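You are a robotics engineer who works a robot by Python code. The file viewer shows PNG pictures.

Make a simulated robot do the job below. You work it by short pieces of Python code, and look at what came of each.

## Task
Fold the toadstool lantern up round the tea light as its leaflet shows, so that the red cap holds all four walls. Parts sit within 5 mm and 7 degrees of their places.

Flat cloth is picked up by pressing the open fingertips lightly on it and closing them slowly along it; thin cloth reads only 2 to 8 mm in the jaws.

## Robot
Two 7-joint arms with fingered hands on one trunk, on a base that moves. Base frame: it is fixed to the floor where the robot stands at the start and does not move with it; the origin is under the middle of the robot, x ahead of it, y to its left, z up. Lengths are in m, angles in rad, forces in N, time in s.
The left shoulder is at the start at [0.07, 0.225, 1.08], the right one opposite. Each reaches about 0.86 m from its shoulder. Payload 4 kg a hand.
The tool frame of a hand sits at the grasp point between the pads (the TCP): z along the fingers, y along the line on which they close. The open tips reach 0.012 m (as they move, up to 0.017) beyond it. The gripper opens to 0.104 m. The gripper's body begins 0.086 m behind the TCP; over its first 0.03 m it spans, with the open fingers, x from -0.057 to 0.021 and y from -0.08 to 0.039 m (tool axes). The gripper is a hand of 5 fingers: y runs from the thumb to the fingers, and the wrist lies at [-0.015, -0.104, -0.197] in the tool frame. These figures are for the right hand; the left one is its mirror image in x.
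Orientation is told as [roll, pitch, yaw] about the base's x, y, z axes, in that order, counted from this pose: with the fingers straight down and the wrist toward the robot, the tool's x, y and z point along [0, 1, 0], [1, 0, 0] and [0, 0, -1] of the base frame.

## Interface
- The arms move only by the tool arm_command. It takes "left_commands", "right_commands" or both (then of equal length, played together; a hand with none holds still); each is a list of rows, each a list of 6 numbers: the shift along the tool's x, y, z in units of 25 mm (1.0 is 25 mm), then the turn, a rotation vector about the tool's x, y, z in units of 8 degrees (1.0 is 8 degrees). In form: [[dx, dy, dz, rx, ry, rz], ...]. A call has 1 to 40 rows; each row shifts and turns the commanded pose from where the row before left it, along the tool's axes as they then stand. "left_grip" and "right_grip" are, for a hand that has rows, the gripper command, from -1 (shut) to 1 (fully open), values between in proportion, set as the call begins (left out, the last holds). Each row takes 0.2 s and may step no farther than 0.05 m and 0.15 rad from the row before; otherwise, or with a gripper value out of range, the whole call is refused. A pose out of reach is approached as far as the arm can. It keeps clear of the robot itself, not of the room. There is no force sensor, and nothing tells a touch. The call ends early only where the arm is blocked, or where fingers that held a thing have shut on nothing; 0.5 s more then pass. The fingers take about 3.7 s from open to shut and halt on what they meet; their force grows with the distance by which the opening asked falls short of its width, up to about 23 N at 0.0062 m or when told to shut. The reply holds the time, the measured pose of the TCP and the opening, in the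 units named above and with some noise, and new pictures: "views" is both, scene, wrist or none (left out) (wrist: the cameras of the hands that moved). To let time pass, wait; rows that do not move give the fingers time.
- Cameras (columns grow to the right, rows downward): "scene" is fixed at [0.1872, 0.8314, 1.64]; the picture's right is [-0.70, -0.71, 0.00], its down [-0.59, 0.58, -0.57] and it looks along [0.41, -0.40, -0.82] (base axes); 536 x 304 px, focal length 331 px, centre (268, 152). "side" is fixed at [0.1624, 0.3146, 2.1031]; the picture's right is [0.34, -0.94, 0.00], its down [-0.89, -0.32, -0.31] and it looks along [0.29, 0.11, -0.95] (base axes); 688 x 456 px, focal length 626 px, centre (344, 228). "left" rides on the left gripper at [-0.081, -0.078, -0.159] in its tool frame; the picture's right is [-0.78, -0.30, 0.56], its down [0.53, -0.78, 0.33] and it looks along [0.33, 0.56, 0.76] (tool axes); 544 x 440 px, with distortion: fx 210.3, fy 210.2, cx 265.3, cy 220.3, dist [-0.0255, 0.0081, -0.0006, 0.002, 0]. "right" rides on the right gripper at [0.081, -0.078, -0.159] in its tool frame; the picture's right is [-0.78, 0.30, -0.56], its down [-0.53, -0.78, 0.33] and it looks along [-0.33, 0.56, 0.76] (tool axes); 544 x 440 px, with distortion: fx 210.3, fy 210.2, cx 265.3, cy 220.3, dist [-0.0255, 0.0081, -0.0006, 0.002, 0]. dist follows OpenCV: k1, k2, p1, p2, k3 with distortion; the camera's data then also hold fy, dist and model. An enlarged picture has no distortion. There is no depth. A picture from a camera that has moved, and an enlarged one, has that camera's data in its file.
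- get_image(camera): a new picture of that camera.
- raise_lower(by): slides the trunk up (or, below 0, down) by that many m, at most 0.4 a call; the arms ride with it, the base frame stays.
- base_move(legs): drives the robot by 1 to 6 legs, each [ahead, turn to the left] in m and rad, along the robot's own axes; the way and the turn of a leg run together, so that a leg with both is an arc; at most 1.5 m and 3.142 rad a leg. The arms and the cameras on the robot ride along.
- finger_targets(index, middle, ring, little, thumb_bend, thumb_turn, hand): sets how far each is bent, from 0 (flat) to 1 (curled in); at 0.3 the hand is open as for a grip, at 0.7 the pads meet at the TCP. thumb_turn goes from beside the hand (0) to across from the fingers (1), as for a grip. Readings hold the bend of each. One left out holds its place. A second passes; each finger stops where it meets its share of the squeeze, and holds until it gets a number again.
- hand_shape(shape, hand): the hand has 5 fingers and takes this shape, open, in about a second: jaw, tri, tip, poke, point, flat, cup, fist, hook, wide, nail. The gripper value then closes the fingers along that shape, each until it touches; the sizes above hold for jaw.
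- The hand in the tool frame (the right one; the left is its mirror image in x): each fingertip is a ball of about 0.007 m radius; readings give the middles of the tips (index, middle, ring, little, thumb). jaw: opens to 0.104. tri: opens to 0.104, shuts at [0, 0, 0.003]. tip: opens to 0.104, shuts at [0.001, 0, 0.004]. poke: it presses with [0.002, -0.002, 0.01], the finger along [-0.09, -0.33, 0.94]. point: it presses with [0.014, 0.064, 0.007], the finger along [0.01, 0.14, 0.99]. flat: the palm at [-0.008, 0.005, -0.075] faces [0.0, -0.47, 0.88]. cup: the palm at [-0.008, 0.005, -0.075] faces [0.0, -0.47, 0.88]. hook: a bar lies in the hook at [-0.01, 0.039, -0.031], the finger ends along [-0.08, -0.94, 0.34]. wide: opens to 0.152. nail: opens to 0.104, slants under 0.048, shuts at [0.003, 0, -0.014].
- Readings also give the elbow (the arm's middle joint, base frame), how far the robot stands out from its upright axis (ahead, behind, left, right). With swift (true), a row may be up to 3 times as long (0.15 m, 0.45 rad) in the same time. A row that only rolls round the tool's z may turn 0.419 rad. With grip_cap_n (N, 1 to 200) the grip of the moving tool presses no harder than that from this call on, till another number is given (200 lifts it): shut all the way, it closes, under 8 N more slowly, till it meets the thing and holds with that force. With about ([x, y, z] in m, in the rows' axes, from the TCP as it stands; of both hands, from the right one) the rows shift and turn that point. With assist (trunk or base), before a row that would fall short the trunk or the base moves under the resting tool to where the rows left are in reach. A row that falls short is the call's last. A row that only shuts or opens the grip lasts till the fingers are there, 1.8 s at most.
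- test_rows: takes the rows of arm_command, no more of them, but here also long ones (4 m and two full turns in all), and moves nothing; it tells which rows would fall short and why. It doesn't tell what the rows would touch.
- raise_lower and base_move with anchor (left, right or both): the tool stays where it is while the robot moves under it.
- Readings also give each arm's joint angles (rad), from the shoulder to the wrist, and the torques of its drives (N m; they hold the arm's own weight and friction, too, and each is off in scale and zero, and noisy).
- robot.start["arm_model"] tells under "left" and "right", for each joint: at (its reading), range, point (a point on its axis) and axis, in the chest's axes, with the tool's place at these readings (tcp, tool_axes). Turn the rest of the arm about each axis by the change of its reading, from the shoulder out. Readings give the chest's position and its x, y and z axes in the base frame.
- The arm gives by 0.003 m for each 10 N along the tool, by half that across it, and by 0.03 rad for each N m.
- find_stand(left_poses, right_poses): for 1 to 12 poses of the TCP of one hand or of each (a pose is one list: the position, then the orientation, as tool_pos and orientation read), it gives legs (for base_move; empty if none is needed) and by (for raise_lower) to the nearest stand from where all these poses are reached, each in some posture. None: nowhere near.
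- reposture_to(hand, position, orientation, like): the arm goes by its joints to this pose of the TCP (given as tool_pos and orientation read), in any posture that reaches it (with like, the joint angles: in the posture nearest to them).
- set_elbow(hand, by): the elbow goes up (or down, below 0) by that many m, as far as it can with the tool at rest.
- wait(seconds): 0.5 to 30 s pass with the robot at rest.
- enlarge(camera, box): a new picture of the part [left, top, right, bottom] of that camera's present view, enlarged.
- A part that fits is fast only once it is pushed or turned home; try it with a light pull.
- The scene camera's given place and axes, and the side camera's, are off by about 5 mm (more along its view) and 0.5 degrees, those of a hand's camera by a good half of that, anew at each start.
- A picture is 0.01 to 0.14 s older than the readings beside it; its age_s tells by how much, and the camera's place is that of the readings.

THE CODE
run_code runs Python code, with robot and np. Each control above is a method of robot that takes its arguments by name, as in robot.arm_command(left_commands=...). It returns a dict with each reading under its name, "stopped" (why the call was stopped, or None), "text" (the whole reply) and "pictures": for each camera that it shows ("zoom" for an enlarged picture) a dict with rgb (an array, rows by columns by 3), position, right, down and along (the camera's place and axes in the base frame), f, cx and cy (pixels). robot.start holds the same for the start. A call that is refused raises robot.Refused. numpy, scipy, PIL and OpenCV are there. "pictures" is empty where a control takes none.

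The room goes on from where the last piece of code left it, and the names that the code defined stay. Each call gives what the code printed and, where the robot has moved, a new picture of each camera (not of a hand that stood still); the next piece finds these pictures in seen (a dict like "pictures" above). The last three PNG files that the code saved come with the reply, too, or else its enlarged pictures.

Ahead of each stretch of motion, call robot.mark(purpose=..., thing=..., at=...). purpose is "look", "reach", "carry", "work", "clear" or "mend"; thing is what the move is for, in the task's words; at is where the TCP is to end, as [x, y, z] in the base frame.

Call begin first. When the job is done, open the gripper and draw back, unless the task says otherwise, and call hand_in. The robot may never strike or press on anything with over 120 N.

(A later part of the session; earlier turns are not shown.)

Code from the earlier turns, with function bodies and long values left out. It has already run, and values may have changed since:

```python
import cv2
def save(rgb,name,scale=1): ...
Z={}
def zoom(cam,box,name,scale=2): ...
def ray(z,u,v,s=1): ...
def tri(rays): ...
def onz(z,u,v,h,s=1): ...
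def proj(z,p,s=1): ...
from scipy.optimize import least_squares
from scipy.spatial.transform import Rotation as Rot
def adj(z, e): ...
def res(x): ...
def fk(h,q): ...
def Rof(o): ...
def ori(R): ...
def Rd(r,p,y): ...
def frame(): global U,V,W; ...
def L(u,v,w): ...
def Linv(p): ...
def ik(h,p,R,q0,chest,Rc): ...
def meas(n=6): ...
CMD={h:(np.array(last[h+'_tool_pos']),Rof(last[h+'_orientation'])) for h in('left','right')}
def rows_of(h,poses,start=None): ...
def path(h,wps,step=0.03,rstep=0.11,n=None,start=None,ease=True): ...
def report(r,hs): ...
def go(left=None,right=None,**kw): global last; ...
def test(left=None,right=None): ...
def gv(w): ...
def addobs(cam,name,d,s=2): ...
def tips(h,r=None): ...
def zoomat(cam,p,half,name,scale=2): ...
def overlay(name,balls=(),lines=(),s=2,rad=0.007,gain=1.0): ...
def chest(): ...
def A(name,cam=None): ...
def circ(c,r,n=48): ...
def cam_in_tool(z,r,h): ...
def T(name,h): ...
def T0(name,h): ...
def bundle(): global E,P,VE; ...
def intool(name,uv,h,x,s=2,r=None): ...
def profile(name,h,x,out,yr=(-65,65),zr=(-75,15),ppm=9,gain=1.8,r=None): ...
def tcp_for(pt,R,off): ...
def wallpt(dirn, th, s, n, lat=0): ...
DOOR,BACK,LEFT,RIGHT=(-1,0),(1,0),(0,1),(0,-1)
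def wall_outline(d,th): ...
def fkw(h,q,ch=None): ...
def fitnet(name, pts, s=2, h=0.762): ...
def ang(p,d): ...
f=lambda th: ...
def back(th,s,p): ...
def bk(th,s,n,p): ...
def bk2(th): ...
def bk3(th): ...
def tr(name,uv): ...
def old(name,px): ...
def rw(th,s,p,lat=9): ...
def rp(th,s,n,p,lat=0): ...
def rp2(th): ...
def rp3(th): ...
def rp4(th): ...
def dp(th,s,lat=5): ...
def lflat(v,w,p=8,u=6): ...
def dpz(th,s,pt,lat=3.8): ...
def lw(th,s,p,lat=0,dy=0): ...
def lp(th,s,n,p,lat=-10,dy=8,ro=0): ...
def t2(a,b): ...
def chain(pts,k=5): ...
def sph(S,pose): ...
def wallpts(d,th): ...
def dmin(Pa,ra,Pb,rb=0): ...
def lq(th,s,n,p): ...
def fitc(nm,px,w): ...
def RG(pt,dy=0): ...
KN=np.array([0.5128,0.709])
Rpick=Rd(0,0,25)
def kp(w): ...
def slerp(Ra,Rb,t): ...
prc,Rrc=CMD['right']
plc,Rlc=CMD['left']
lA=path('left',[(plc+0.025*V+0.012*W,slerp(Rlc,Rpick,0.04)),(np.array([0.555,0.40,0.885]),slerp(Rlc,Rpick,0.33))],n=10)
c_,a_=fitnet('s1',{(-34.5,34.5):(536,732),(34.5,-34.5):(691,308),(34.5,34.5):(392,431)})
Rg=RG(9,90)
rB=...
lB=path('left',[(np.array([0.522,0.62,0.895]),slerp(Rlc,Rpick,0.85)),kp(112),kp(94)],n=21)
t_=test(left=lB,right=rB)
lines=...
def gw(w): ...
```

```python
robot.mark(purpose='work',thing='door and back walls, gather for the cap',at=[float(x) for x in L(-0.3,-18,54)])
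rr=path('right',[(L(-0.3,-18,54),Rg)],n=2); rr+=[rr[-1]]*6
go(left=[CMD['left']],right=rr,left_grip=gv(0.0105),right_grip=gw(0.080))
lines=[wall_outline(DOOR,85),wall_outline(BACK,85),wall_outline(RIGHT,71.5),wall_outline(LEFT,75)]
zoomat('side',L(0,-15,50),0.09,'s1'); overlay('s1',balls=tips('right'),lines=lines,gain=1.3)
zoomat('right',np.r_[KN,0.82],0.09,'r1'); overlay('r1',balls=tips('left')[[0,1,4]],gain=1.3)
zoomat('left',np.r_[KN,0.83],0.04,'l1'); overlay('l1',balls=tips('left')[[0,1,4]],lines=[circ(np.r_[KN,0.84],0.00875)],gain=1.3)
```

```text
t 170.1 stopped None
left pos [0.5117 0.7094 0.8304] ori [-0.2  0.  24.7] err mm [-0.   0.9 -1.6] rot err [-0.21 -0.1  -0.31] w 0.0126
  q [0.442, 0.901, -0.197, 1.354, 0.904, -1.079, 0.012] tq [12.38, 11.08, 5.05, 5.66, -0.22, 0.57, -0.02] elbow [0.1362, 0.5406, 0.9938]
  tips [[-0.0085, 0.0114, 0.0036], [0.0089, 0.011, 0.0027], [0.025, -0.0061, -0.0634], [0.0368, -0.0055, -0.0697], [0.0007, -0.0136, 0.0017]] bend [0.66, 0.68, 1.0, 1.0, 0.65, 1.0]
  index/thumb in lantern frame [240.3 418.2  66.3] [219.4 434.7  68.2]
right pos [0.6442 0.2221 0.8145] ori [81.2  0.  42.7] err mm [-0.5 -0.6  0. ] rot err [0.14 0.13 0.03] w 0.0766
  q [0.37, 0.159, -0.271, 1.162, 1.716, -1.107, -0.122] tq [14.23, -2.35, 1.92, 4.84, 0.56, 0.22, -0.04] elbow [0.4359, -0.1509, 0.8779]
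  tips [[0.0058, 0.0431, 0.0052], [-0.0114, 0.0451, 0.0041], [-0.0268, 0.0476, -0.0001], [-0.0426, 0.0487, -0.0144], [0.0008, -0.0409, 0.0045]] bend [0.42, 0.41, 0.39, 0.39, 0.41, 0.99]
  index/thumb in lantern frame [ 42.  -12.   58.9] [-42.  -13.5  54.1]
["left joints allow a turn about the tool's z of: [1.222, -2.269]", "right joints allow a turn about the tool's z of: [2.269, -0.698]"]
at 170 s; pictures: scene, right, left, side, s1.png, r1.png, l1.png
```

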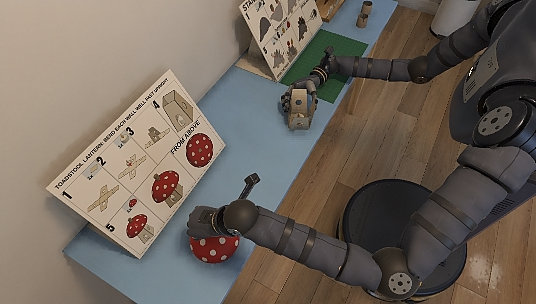

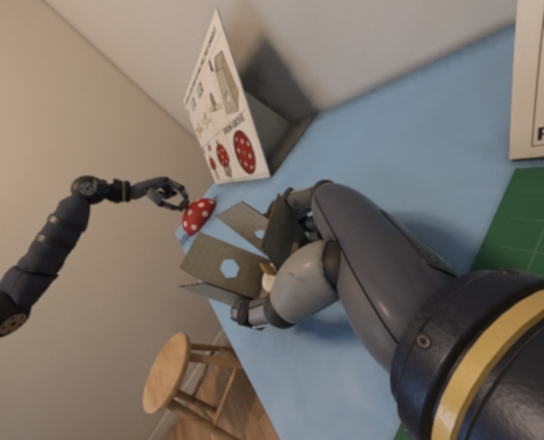

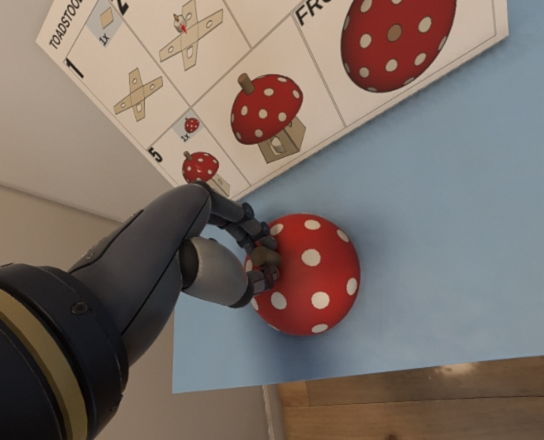

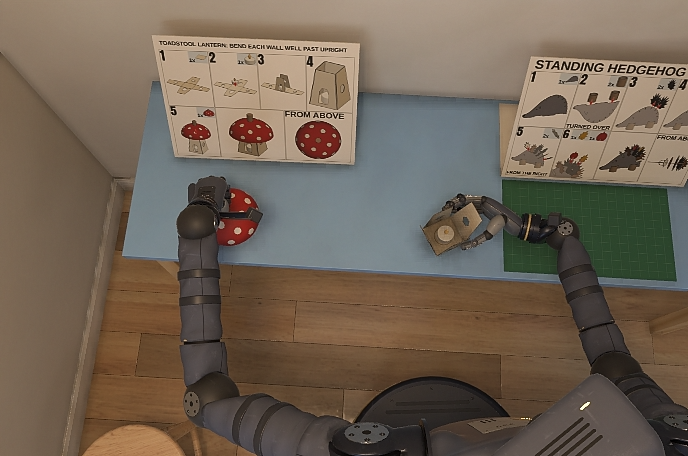

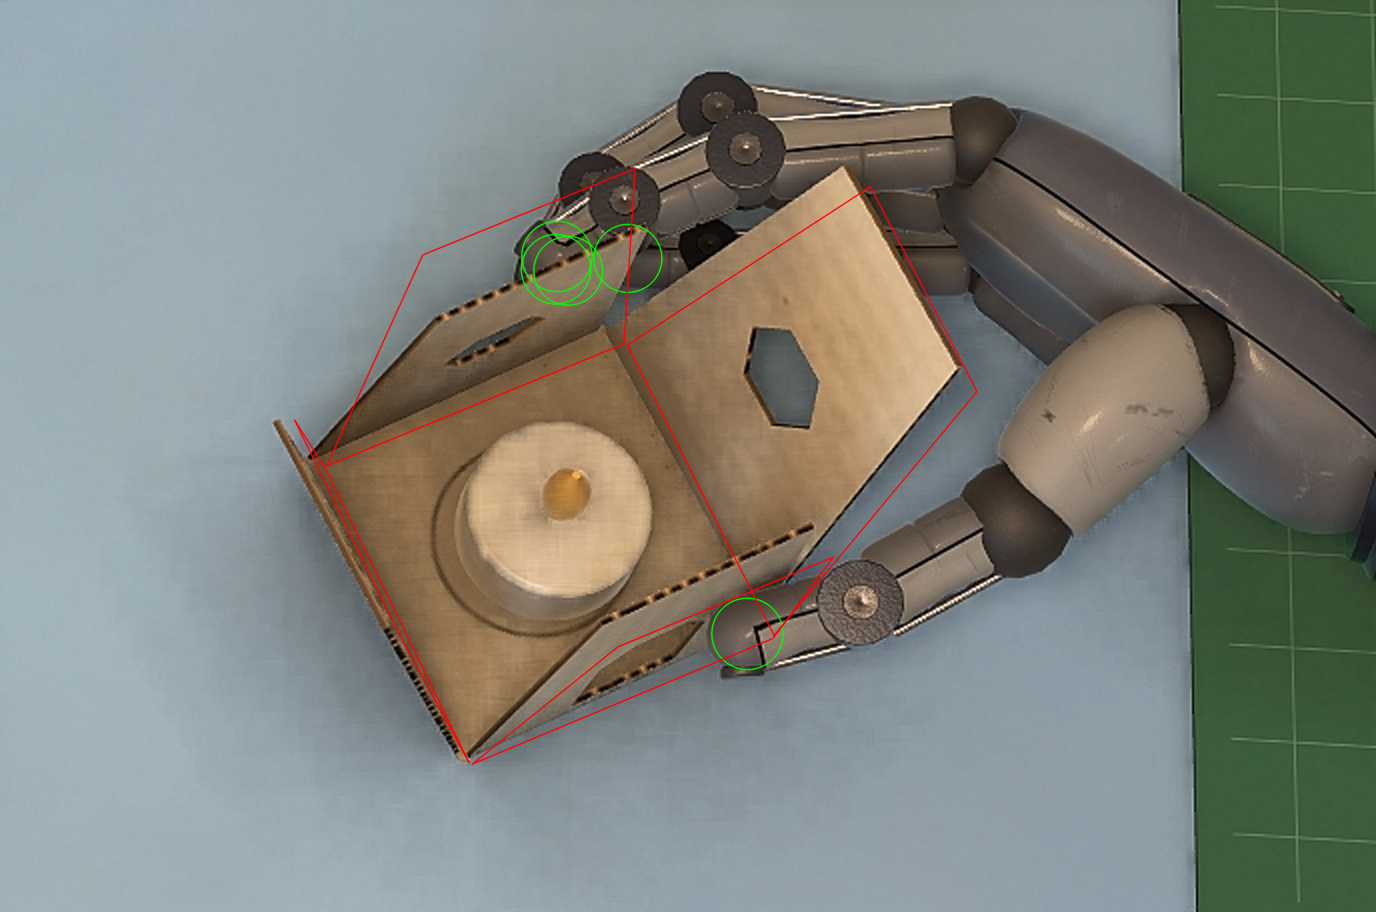

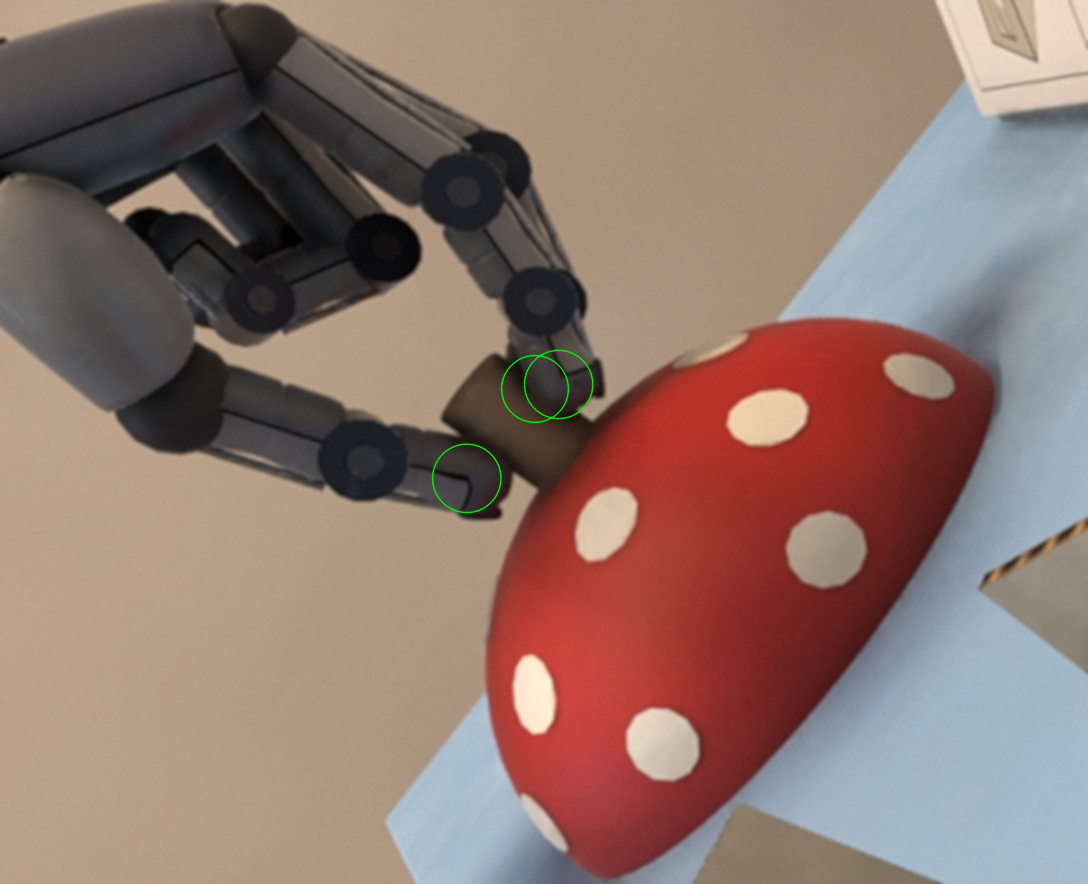

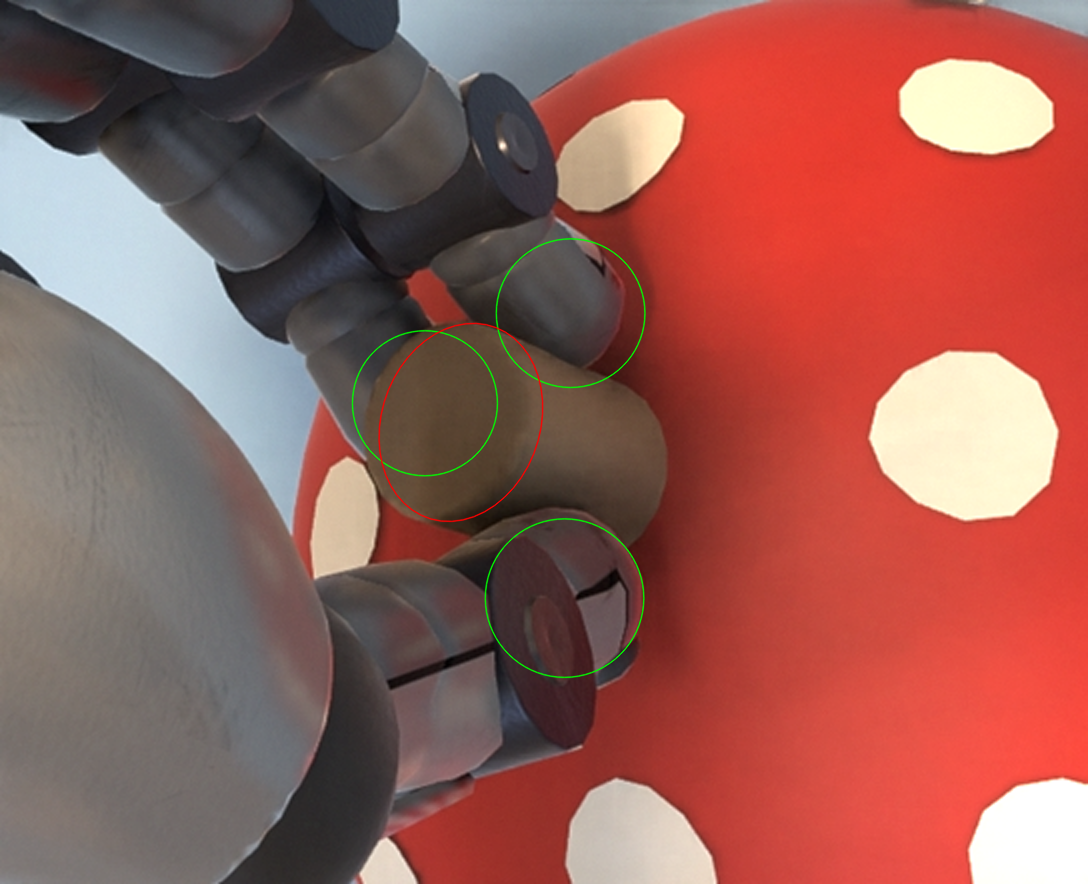

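```python
SPOTS=np.array([[r*np.cos(np.radians(a)),r*np.sin(np.radians(a)),h] for r,h,a0,st in ((35.7,47.9,-22.5,90),(51.05,37.0,22.5,90),(64.8,16.75,0,45)) for a in np.arange(a0,a0+360,st)])/1000
SN=SPOTS/np.array([67.8,67.8,55.])**2; SN/=np.linalg.norm(SN,axis=1)[:,None]
def blobs(nm):
    im=cv2.GaussianBlur(np.asarray(Z[nm]['rgb']).astype(np.float32),(0,0),0.8); ratio=im[...,1]/(im[...,0]+1)
    red=(ratio<0.52).astype(np.uint8); n,lab,st,ce=cv2.connectedComponentsWithStats(1-red,connectivity=4); out=[]
    for i in range(1,n):
        x,y,w,h,a=st[i]
        if a<20 or a>0.05*red.size or x==0 or y==0 or x+w>=red.shape[1] or y+h>=red.shape[0]: continue
        ys,xs=np.nonzero(lab==i); C=np.cov(np.c_[xs,ys].T)
        if a/(4*np.pi*np.sqrt(np.linalg.det(C)))>0.96: out.append(ce[i])
    return np.array(out).reshape(-1,2)
def capfit(nms,pose,tol=0.008):
    B={n:blobs(n) for n in nms}; p,R=pose
    for it in range(3):
        M=[]
        for n in nms:
            za=A(n)
            for s,nn in zip(SPOTS,SN):
                w=p+R@s; d=za['position']-w; dist=np.linalg.norm(d)
                if (R@nn)@d/dist<0.25 or not len(B[n]): continue
                e=np.linalg.norm(B[n]-proj(za,w),axis=1)*(-d@za['along'])/za['f']
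                if e.min()<(tol if it==0 else 0.004): M.append((za,s,B[n][e.argmin()],(-d@za['along'])/za['f']*1000))
        f=lambda x:np.concatenate([(np.array(proj(za,p+x[:3]/1000+Rot.from_rotvec(x[3:]/50).as_matrix()@R@s))-b)*k for za,s,b,k in M])
        so=least_squares(f,np.zeros(6),loss='soft_l1'); p,R=p+so.x[:3]/1000,Rot.from_rotvec(so.x[3:]/50).as_matrix()@R
    ax=R[:,2]; print(nms,len(M),'spots rms',np.sqrt((so.fun**2).mean()).round(2),'rim centre',Linv(p).round(1),'lean u,v',np.degrees([ax@U,ax@V]).round(1),'yaw rel',round((np.degrees(np.arctan2(R[:,0]@V,R[:,0]@U))+45)%90-45,1)); return p,R
def Rz(d): return Rot.from_rotvec([0,0,np.radians(d)]).as_matrix()
c_,a_=fitnet('s1',{(-34.5,34.5):(465,757),(34.5,-34.5):(608,327),(34.5,34.5):(311,459)})
CEN=np.r_[c_,0.7605]; AU=float(a_); frame()
cp0=capfit(['l1','r1'],(np.r_[KN,0.7605],Rz(28.5)))
robot.mark(purpose='carry',thing='red cap',at=[float(x) for x in L(0,0,122)])
pk,Rk=CMD['left']
go(left=[(pk+[0,0,d],Rk) for d in (0.003,0.009,0.017,0.025)])
zoomat('left',np.r_[KN,0.825],0.075,'l1'); zoomat('right',np.r_[KN,0.825],0.11,'r1')
cp1=capfit(['l1'],(cp0[0]+[0,0,0.025],cp0[1])); cp1=capfit(['l1','r1'],cp1)
```

```text
centre [0.6342 0.2391] angle 44.37266544776368 res [[-0.5, -0.2], [0.2, 0.1], [0.3, 0.0]]
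['l1', 'r1'] 8 spots rms 0.19 rim centre [243.5 422.1  -1.2] lean u,v [-0.3 -0.2] yaw rel -16.7
t 171.8 stopped None
left pos [0.5121 0.7081 0.8545] ori [-0.2  0.  24.7] err mm [ 0.4 -0.4 -2.5] rot err [-0.21 -0.1  -0.31] w 0.0125
  q [0.464, 0.925, -0.188, 1.391, 0.916, -1.133, 0.03] tq [12.88, 12.05, 4.93, 6.04, -0.11, 0.45, 0.08] elbow [0.1358, 0.5442, 1.0004]
  tips [[-0.0085, 0.0114, 0.0036], [0.0084, 0.0109, 0.0027], [0.0249, -0.0056, -0.0652], [0.0371, -0.005, -0.0698], [0.0007, -0.0136, 0.0017]] bend [0.66, 0.67, 1.0, 1.0, 0.65, 1.0]
  index/thumb in lantern frame [248.6 408.8  90.4] [228.2 425.9  92.3]
["left joints allow a turn about the tool's z of: [1.222, -2.443]"]
['l1'] 6 spots rms 0.11 rim centre [240.5 420.5  24.8] lean u,v [0.4 0.6] yaw rel -18.1
['l1', 'r1'] 12 spots rms 0.29 rim centre [241.2 421.2  24.2] lean u,v [ 0.1 -0.1] yaw rel -17.6
at 172 s; pictures: scene, left, side, l1.png, r1.png
```

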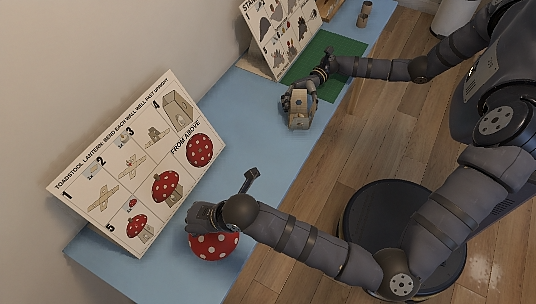

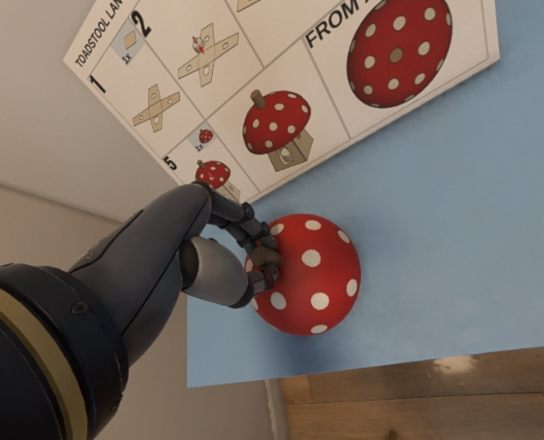

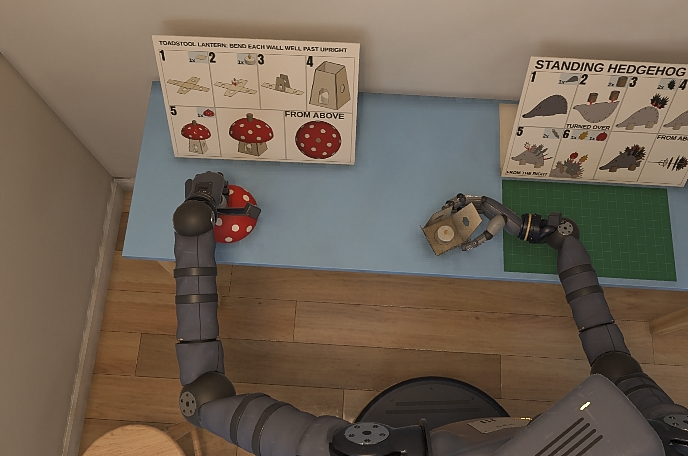

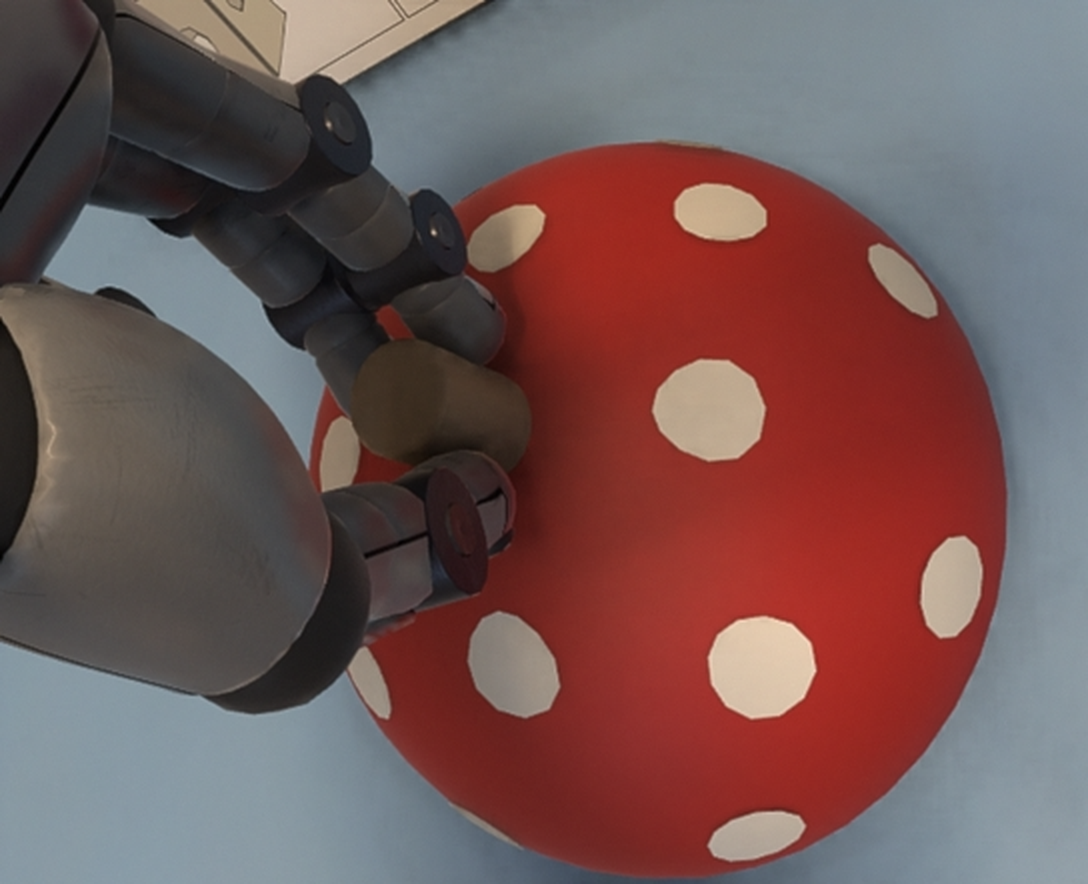

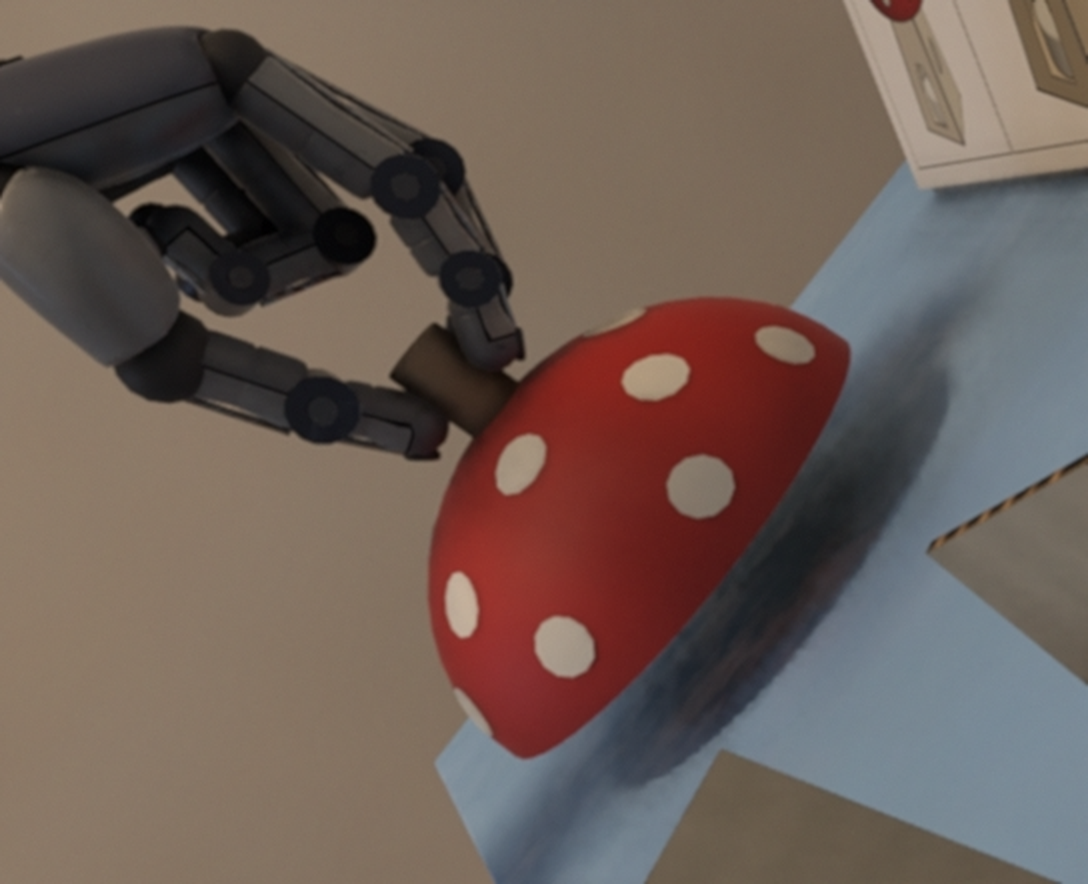

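```python
def setgrasp(cp):
    global GP,GR
    GP=cp[1].T@(CMD['left'][0]-cp[0]); GR=cp[1].T@CMD['left'][1]
setgrasp(cp1); print(GP)
def cpose(u,v,w,lv=0,lu=0): return (L(u,v,w),Rot.from_rotvec(np.radians(-lv*U+lu*V)).as_matrix()@Rz(AU-90))
def hand(cp): return (cp[0]+cp[1]@GP,cp[1]@GR)
tgt=cpose(0,70,185,15); h1=hand(tgt); pk,Rk=CMD['left']
pp=path('left',[(0.5*(pk+h1[0])+[0.012,0.003,0.02],slerp(Rk,h1[1],0.5)),h1],n=20)
t_=test(left=pp)
if 'every row is in reach' in t_['text']:
    go(left=pp)
    zoomat('left',tgt[0]+[0,0,0.04],0.075,'l1'); zoomat('side',tgt[0]+[0,0,0.0],0.11,'s1'); zoomat('right',tgt[0]+[0,0,0.015],0.085,'r1')
    cp2=capfit(['l1'],tgt); cp2=capfit(['l1','r1','s1'],cp2); overlay('r1',gain=1.8)
```

```text
[-0.0006 -0.      0.0723]
20 rows: every row is in reach
left fingertips at the last pose, as now bent (base frame): [[0.573, 0.288, 1.015], [0.585, 0.301, 1.015], [0.574, 0.337, 1.077], [0.582, 0.346, 1.082], [0.562, 0.313, 1.01]]
t 176.2 stopped None
left pos [0.5716 0.304  1.0157] ori [  0.5 -15.4 -48. ] err mm [-0.2  1.2  0.5] rot err [-0.12 -0.27 -0.46] w 0.0123
  q [0.757, 0.621, -0.428, 1.979, 1.396, -1.412, -0.325] tq [14.38, 2.65, 4.59, 4.11, 0.19, 0.77, 0.07] elbow [0.2517, 0.5069, 0.9854]
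  tips [[-0.0096, 0.013, 0.0042], [0.0084, 0.0109, 0.0027], [0.0248, -0.0038, -0.0653], [0.0366, -0.0051, -0.0711], [0.0002, -0.014, 0.0031]] bend [0.66, 0.67, 1.0, 1.0, 0.65, 1.0]
  index/thumb in lantern frame [ -9.4  76.9 254.5] [  1.4 102.9 248.5]
["left joints allow a turn about the tool's z of: [2.967, -2.793]"]
['l1'] 5 spots rms 0.12 rim centre [ -1.3  72.3 187.3] lean u,v [ 0.3 14.9] yaw rel 0.9
['l1', 'r1', 's1'] 12 spots rms 0.2 rim centre [ -0.7  72.4 186.7] lean u,v [-0.2 14.6] yaw rel 1.3
at 176 s; pictures: scene, left, side, l1.png, s1.png, r1.png
```

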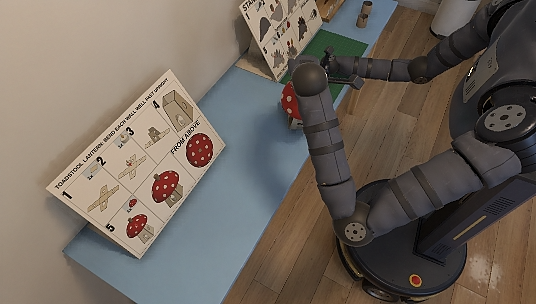

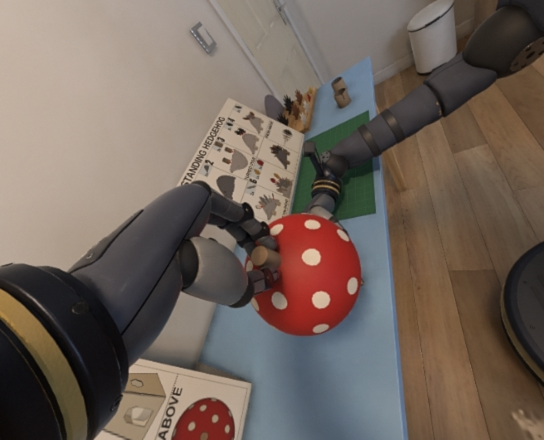

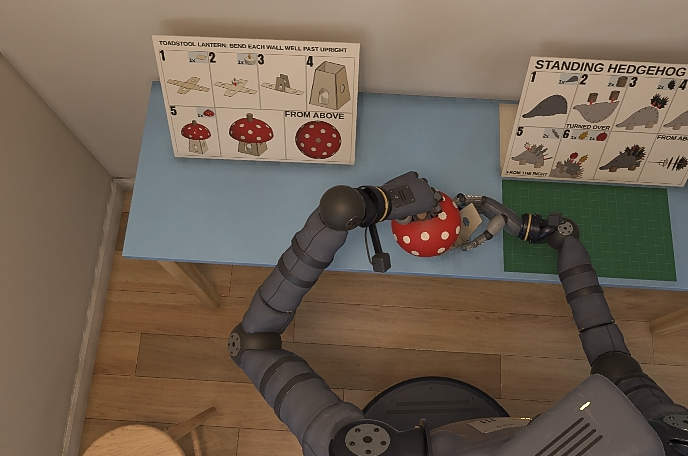

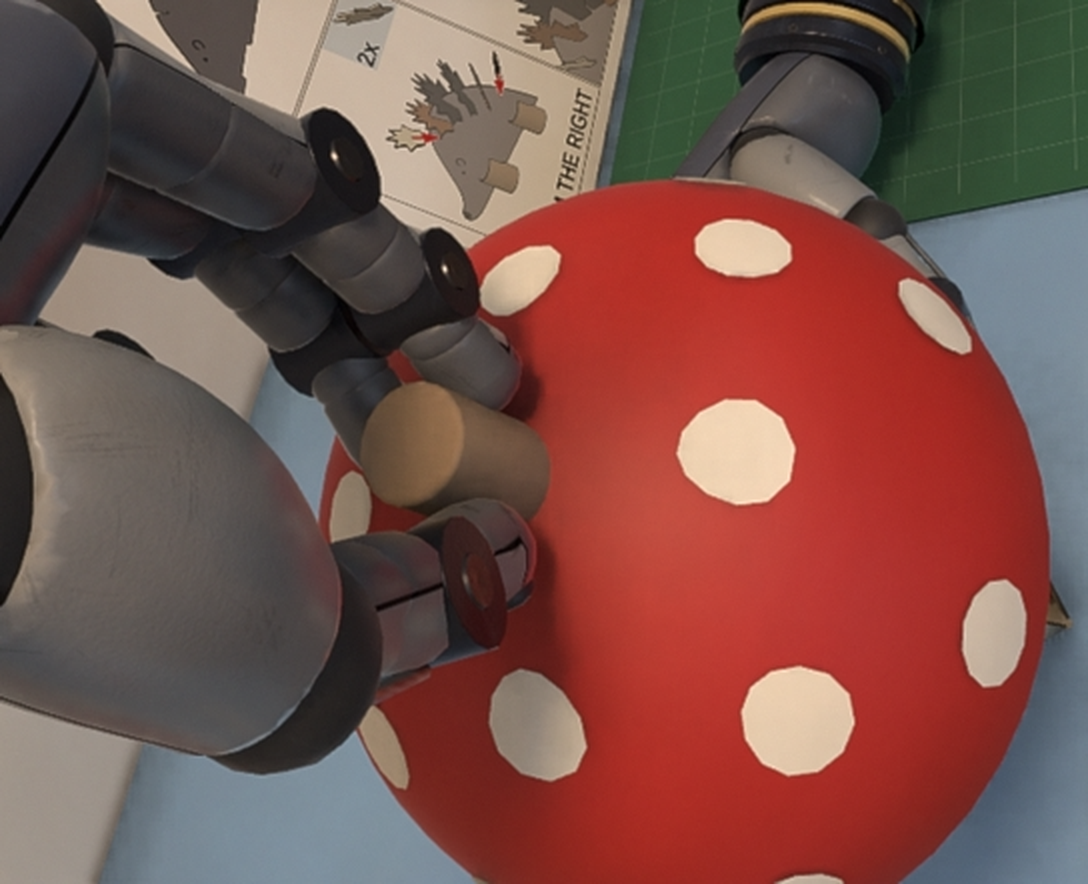

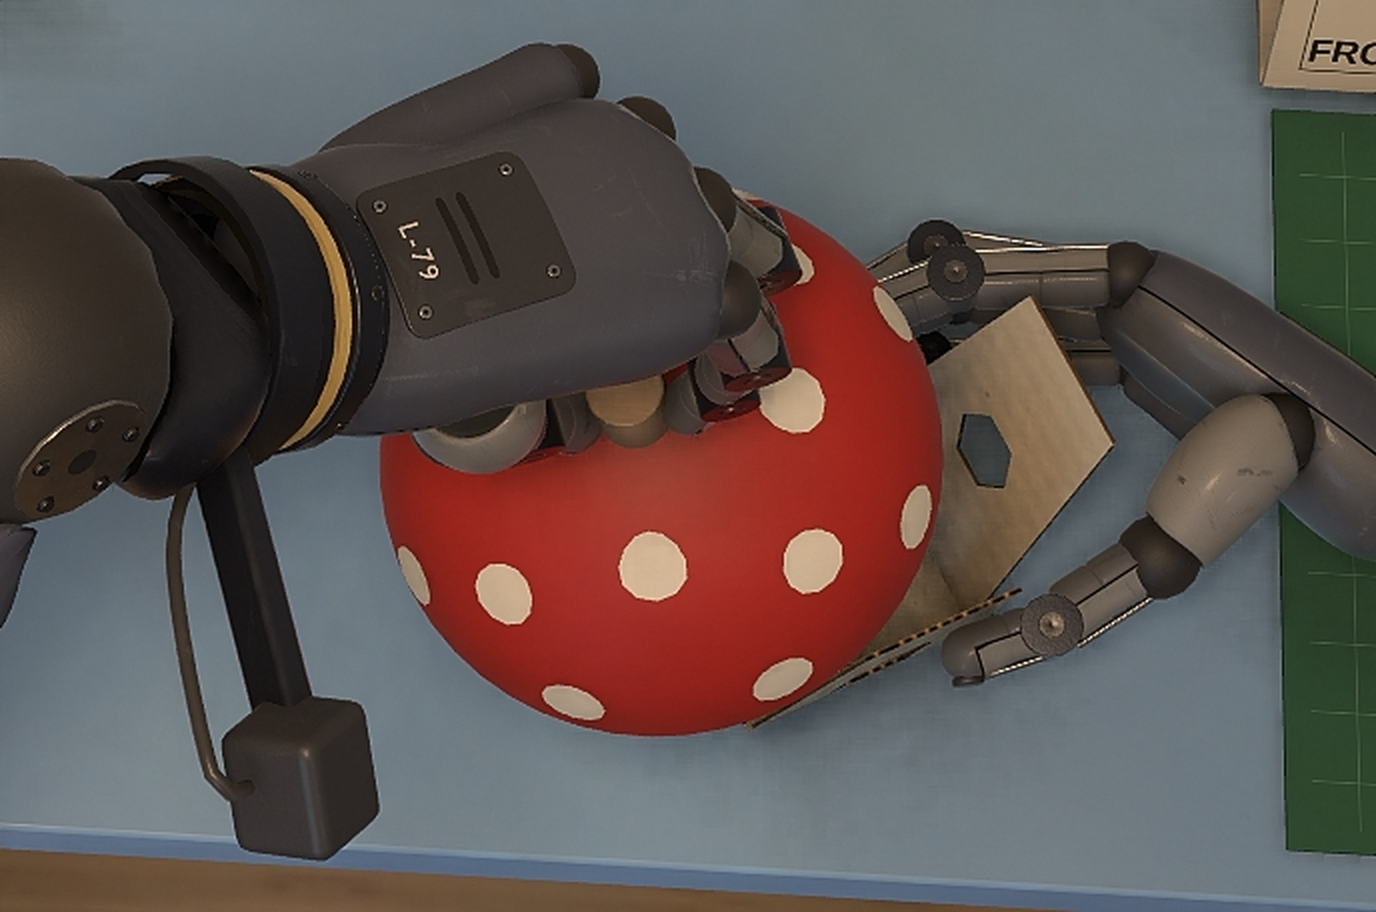

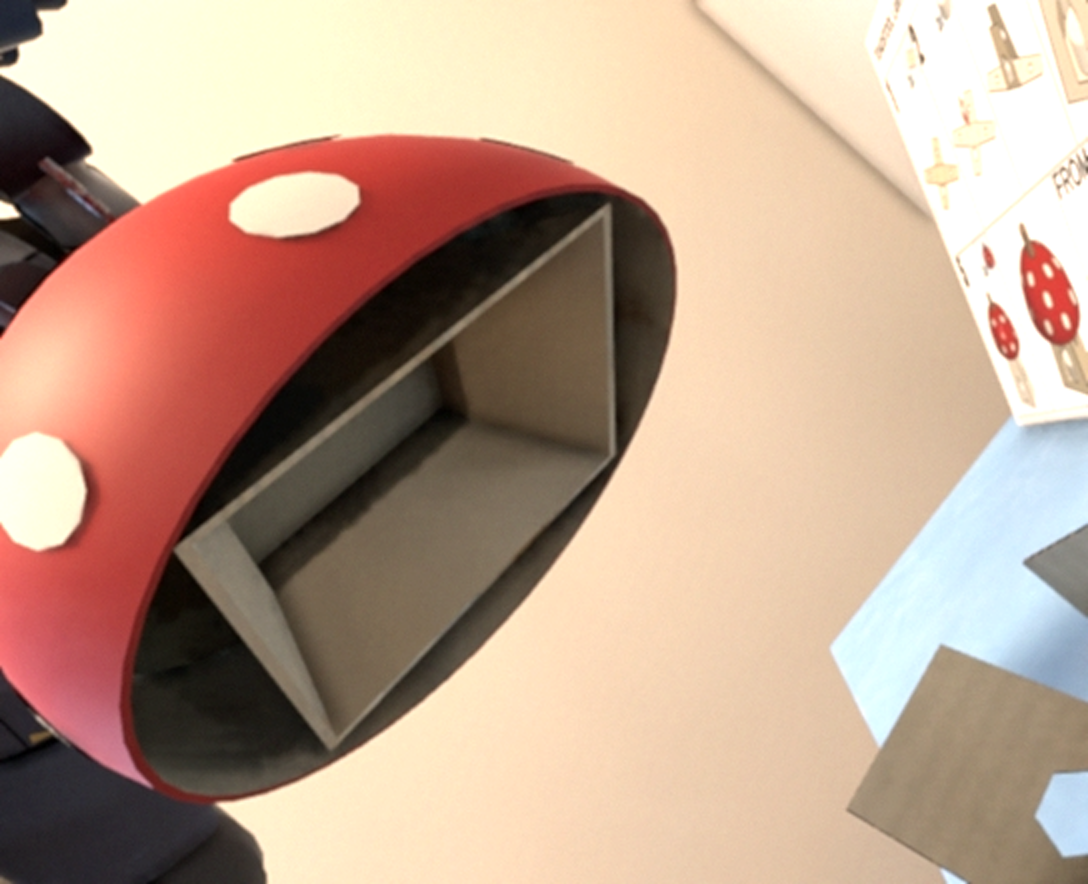

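```python
Z['under']=Z['r1']; za=A('under')
def capw(cp,x,y,h): return cp[0]+cp[1]@(np.array([-y,x,h])/1000)   # x along u, y along v at nominal yaw
def fitsq(pts,x0):
    def f(x):
        c,s=np.cos(np.radians(x[2])),np.sin(np.radians(x[2])); r=[np.array(proj(za,capw(cp2,x[0]*(c*a-s*b),x[0]*(s*a+c*b),x[1]),2))-px for (a,b),px in pts.items()]
        return np.concatenate(r+[[x[2]*(0.01 if len(pts)>2 else 20)]])
    so=least_squares(f,x0); return so.x.round(1),so.fun.round(0)
print('mouth outer',fitsq({(-1,-1):(174,549),(1,-1):(608,203),(1,1):(616,458),(-1,1):(332,748)},[45,0,0]))
print('throat',fitsq({(1,1):(470,420),(-1,1):(272,590)},[28,22,0]))
print('socket',fitsq({(1,1):(443,405),(-1,1):(255,566)},[26,28,0]))
def sq(cp,a,h): return [capw(cp,a*x,a*y,h) for x,y in ((-1,-1),(1,-1),(1,1),(-1,1),(-1,-1))]
def rim(cp,r=67.8,h=0): return [capw(cp,r*np.cos(t),r*np.sin(t),h) for t in np.linspace(0,2*np.pi,73)]
zoomat('right',capw(cp2,0,0,2),0.06,'r2'); overlay('r2',gain=2.6)
overlay('under',lines=[rim(cp2)],gain=2.0)
```

```text
mouth outer (array([45.6,  1.1,  0.3]), array([ 1.,  1.,  0.,  1., -2., -3., -1.,  2.,  0.]))
throat (array([26.5, 22.4,  0. ]), array([-2., -2.,  1.,  2.,  0.]))
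socket (array([24.4, 26.9, -0. ]), array([-3.,  4., -0.,  2., -1.]))
at 176 s; pictures: r2.png, under.png
```

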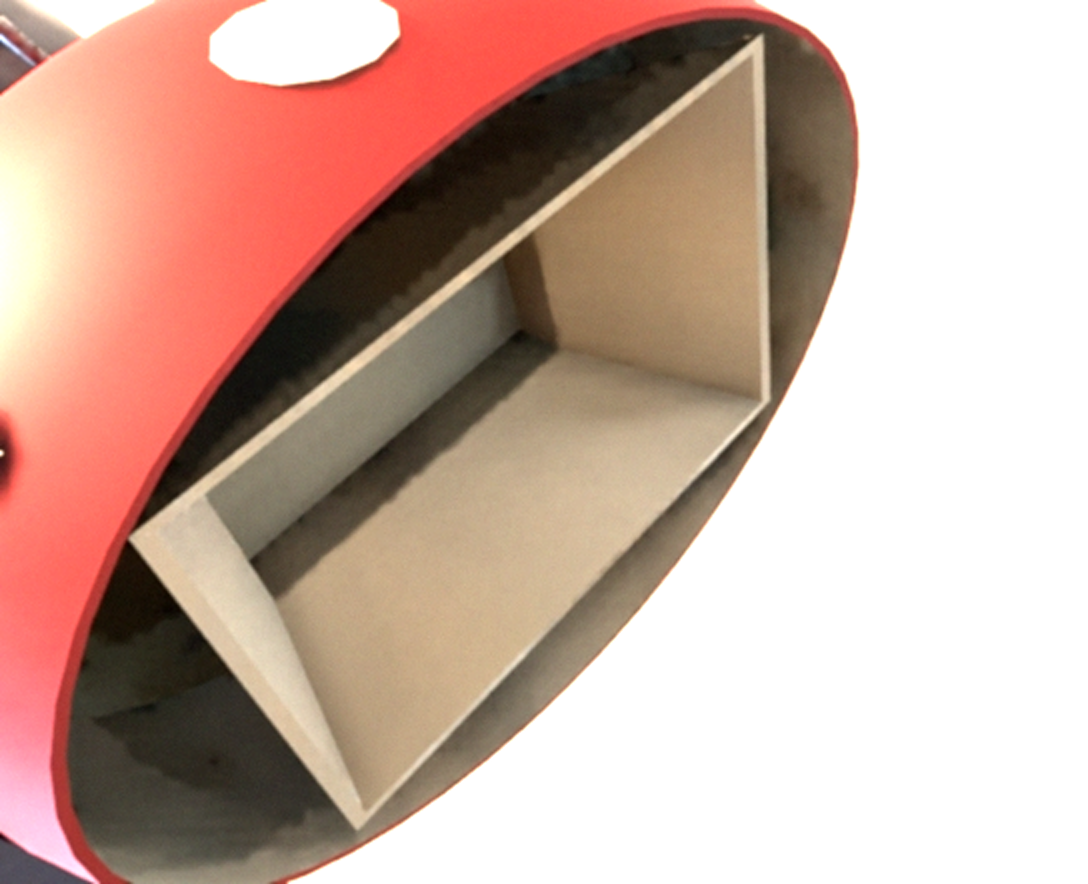

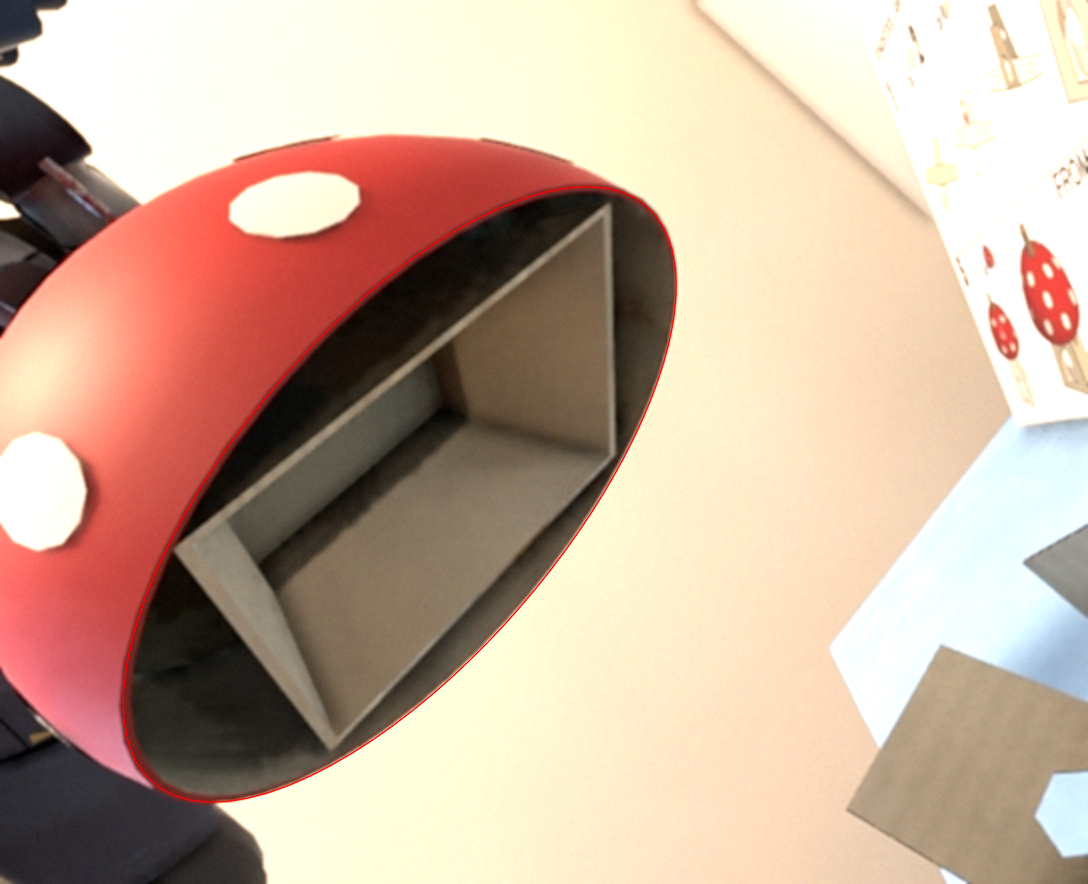

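```python
za=A('r2')
print('mouth inner',fitsq({(-1,-1):(156,537),(1,-1):(752,56),(1,1):(762,399),(-1,1):(364,812)},[44,0,0]))
print('mouth outer',fitsq({(-1,-1):(131,539),(1,-1):(762,35),(1,1):(770,402),(-1,1):(358,830)},[45,0,0]))
lines=[wall_outline(DOOR,88),wall_outline(BACK,94),wall_outline(RIGHT,71.5),wall_outline(LEFT,75)]
zoomat('right',L(0,-10,62),0.09,'r1'); overlay('r1',lines=lines,gain=1.5)
zoomat('side',L(0,-50,60),0.07,'s1'); overlay('s1',lines=lines+[rim(cpose(-3,-24.5,93.4,-9))],gain=1.3)
zoomat('scene',L(0,-50,50),0.12,'c1'); overlay('c1',lines=lines,gain=1.3)
print(Linv(A('r1')['position']))
```

```text
mouth inner (array([43.7,  1. ,  0. ]), array([-1., -2., -2., -2.,  0.,  3.,  4.,  1.,  0.]))
mouth outer (array([45.7,  0.9,  0.3]), array([-0.,  0., -0.,  1., -1.,  0.,  0.,  1.,  0.]))
[ -84.6937 -161.034   154.8728]
at 176 s; pictures: r1.png, s1.png, c1.png
```

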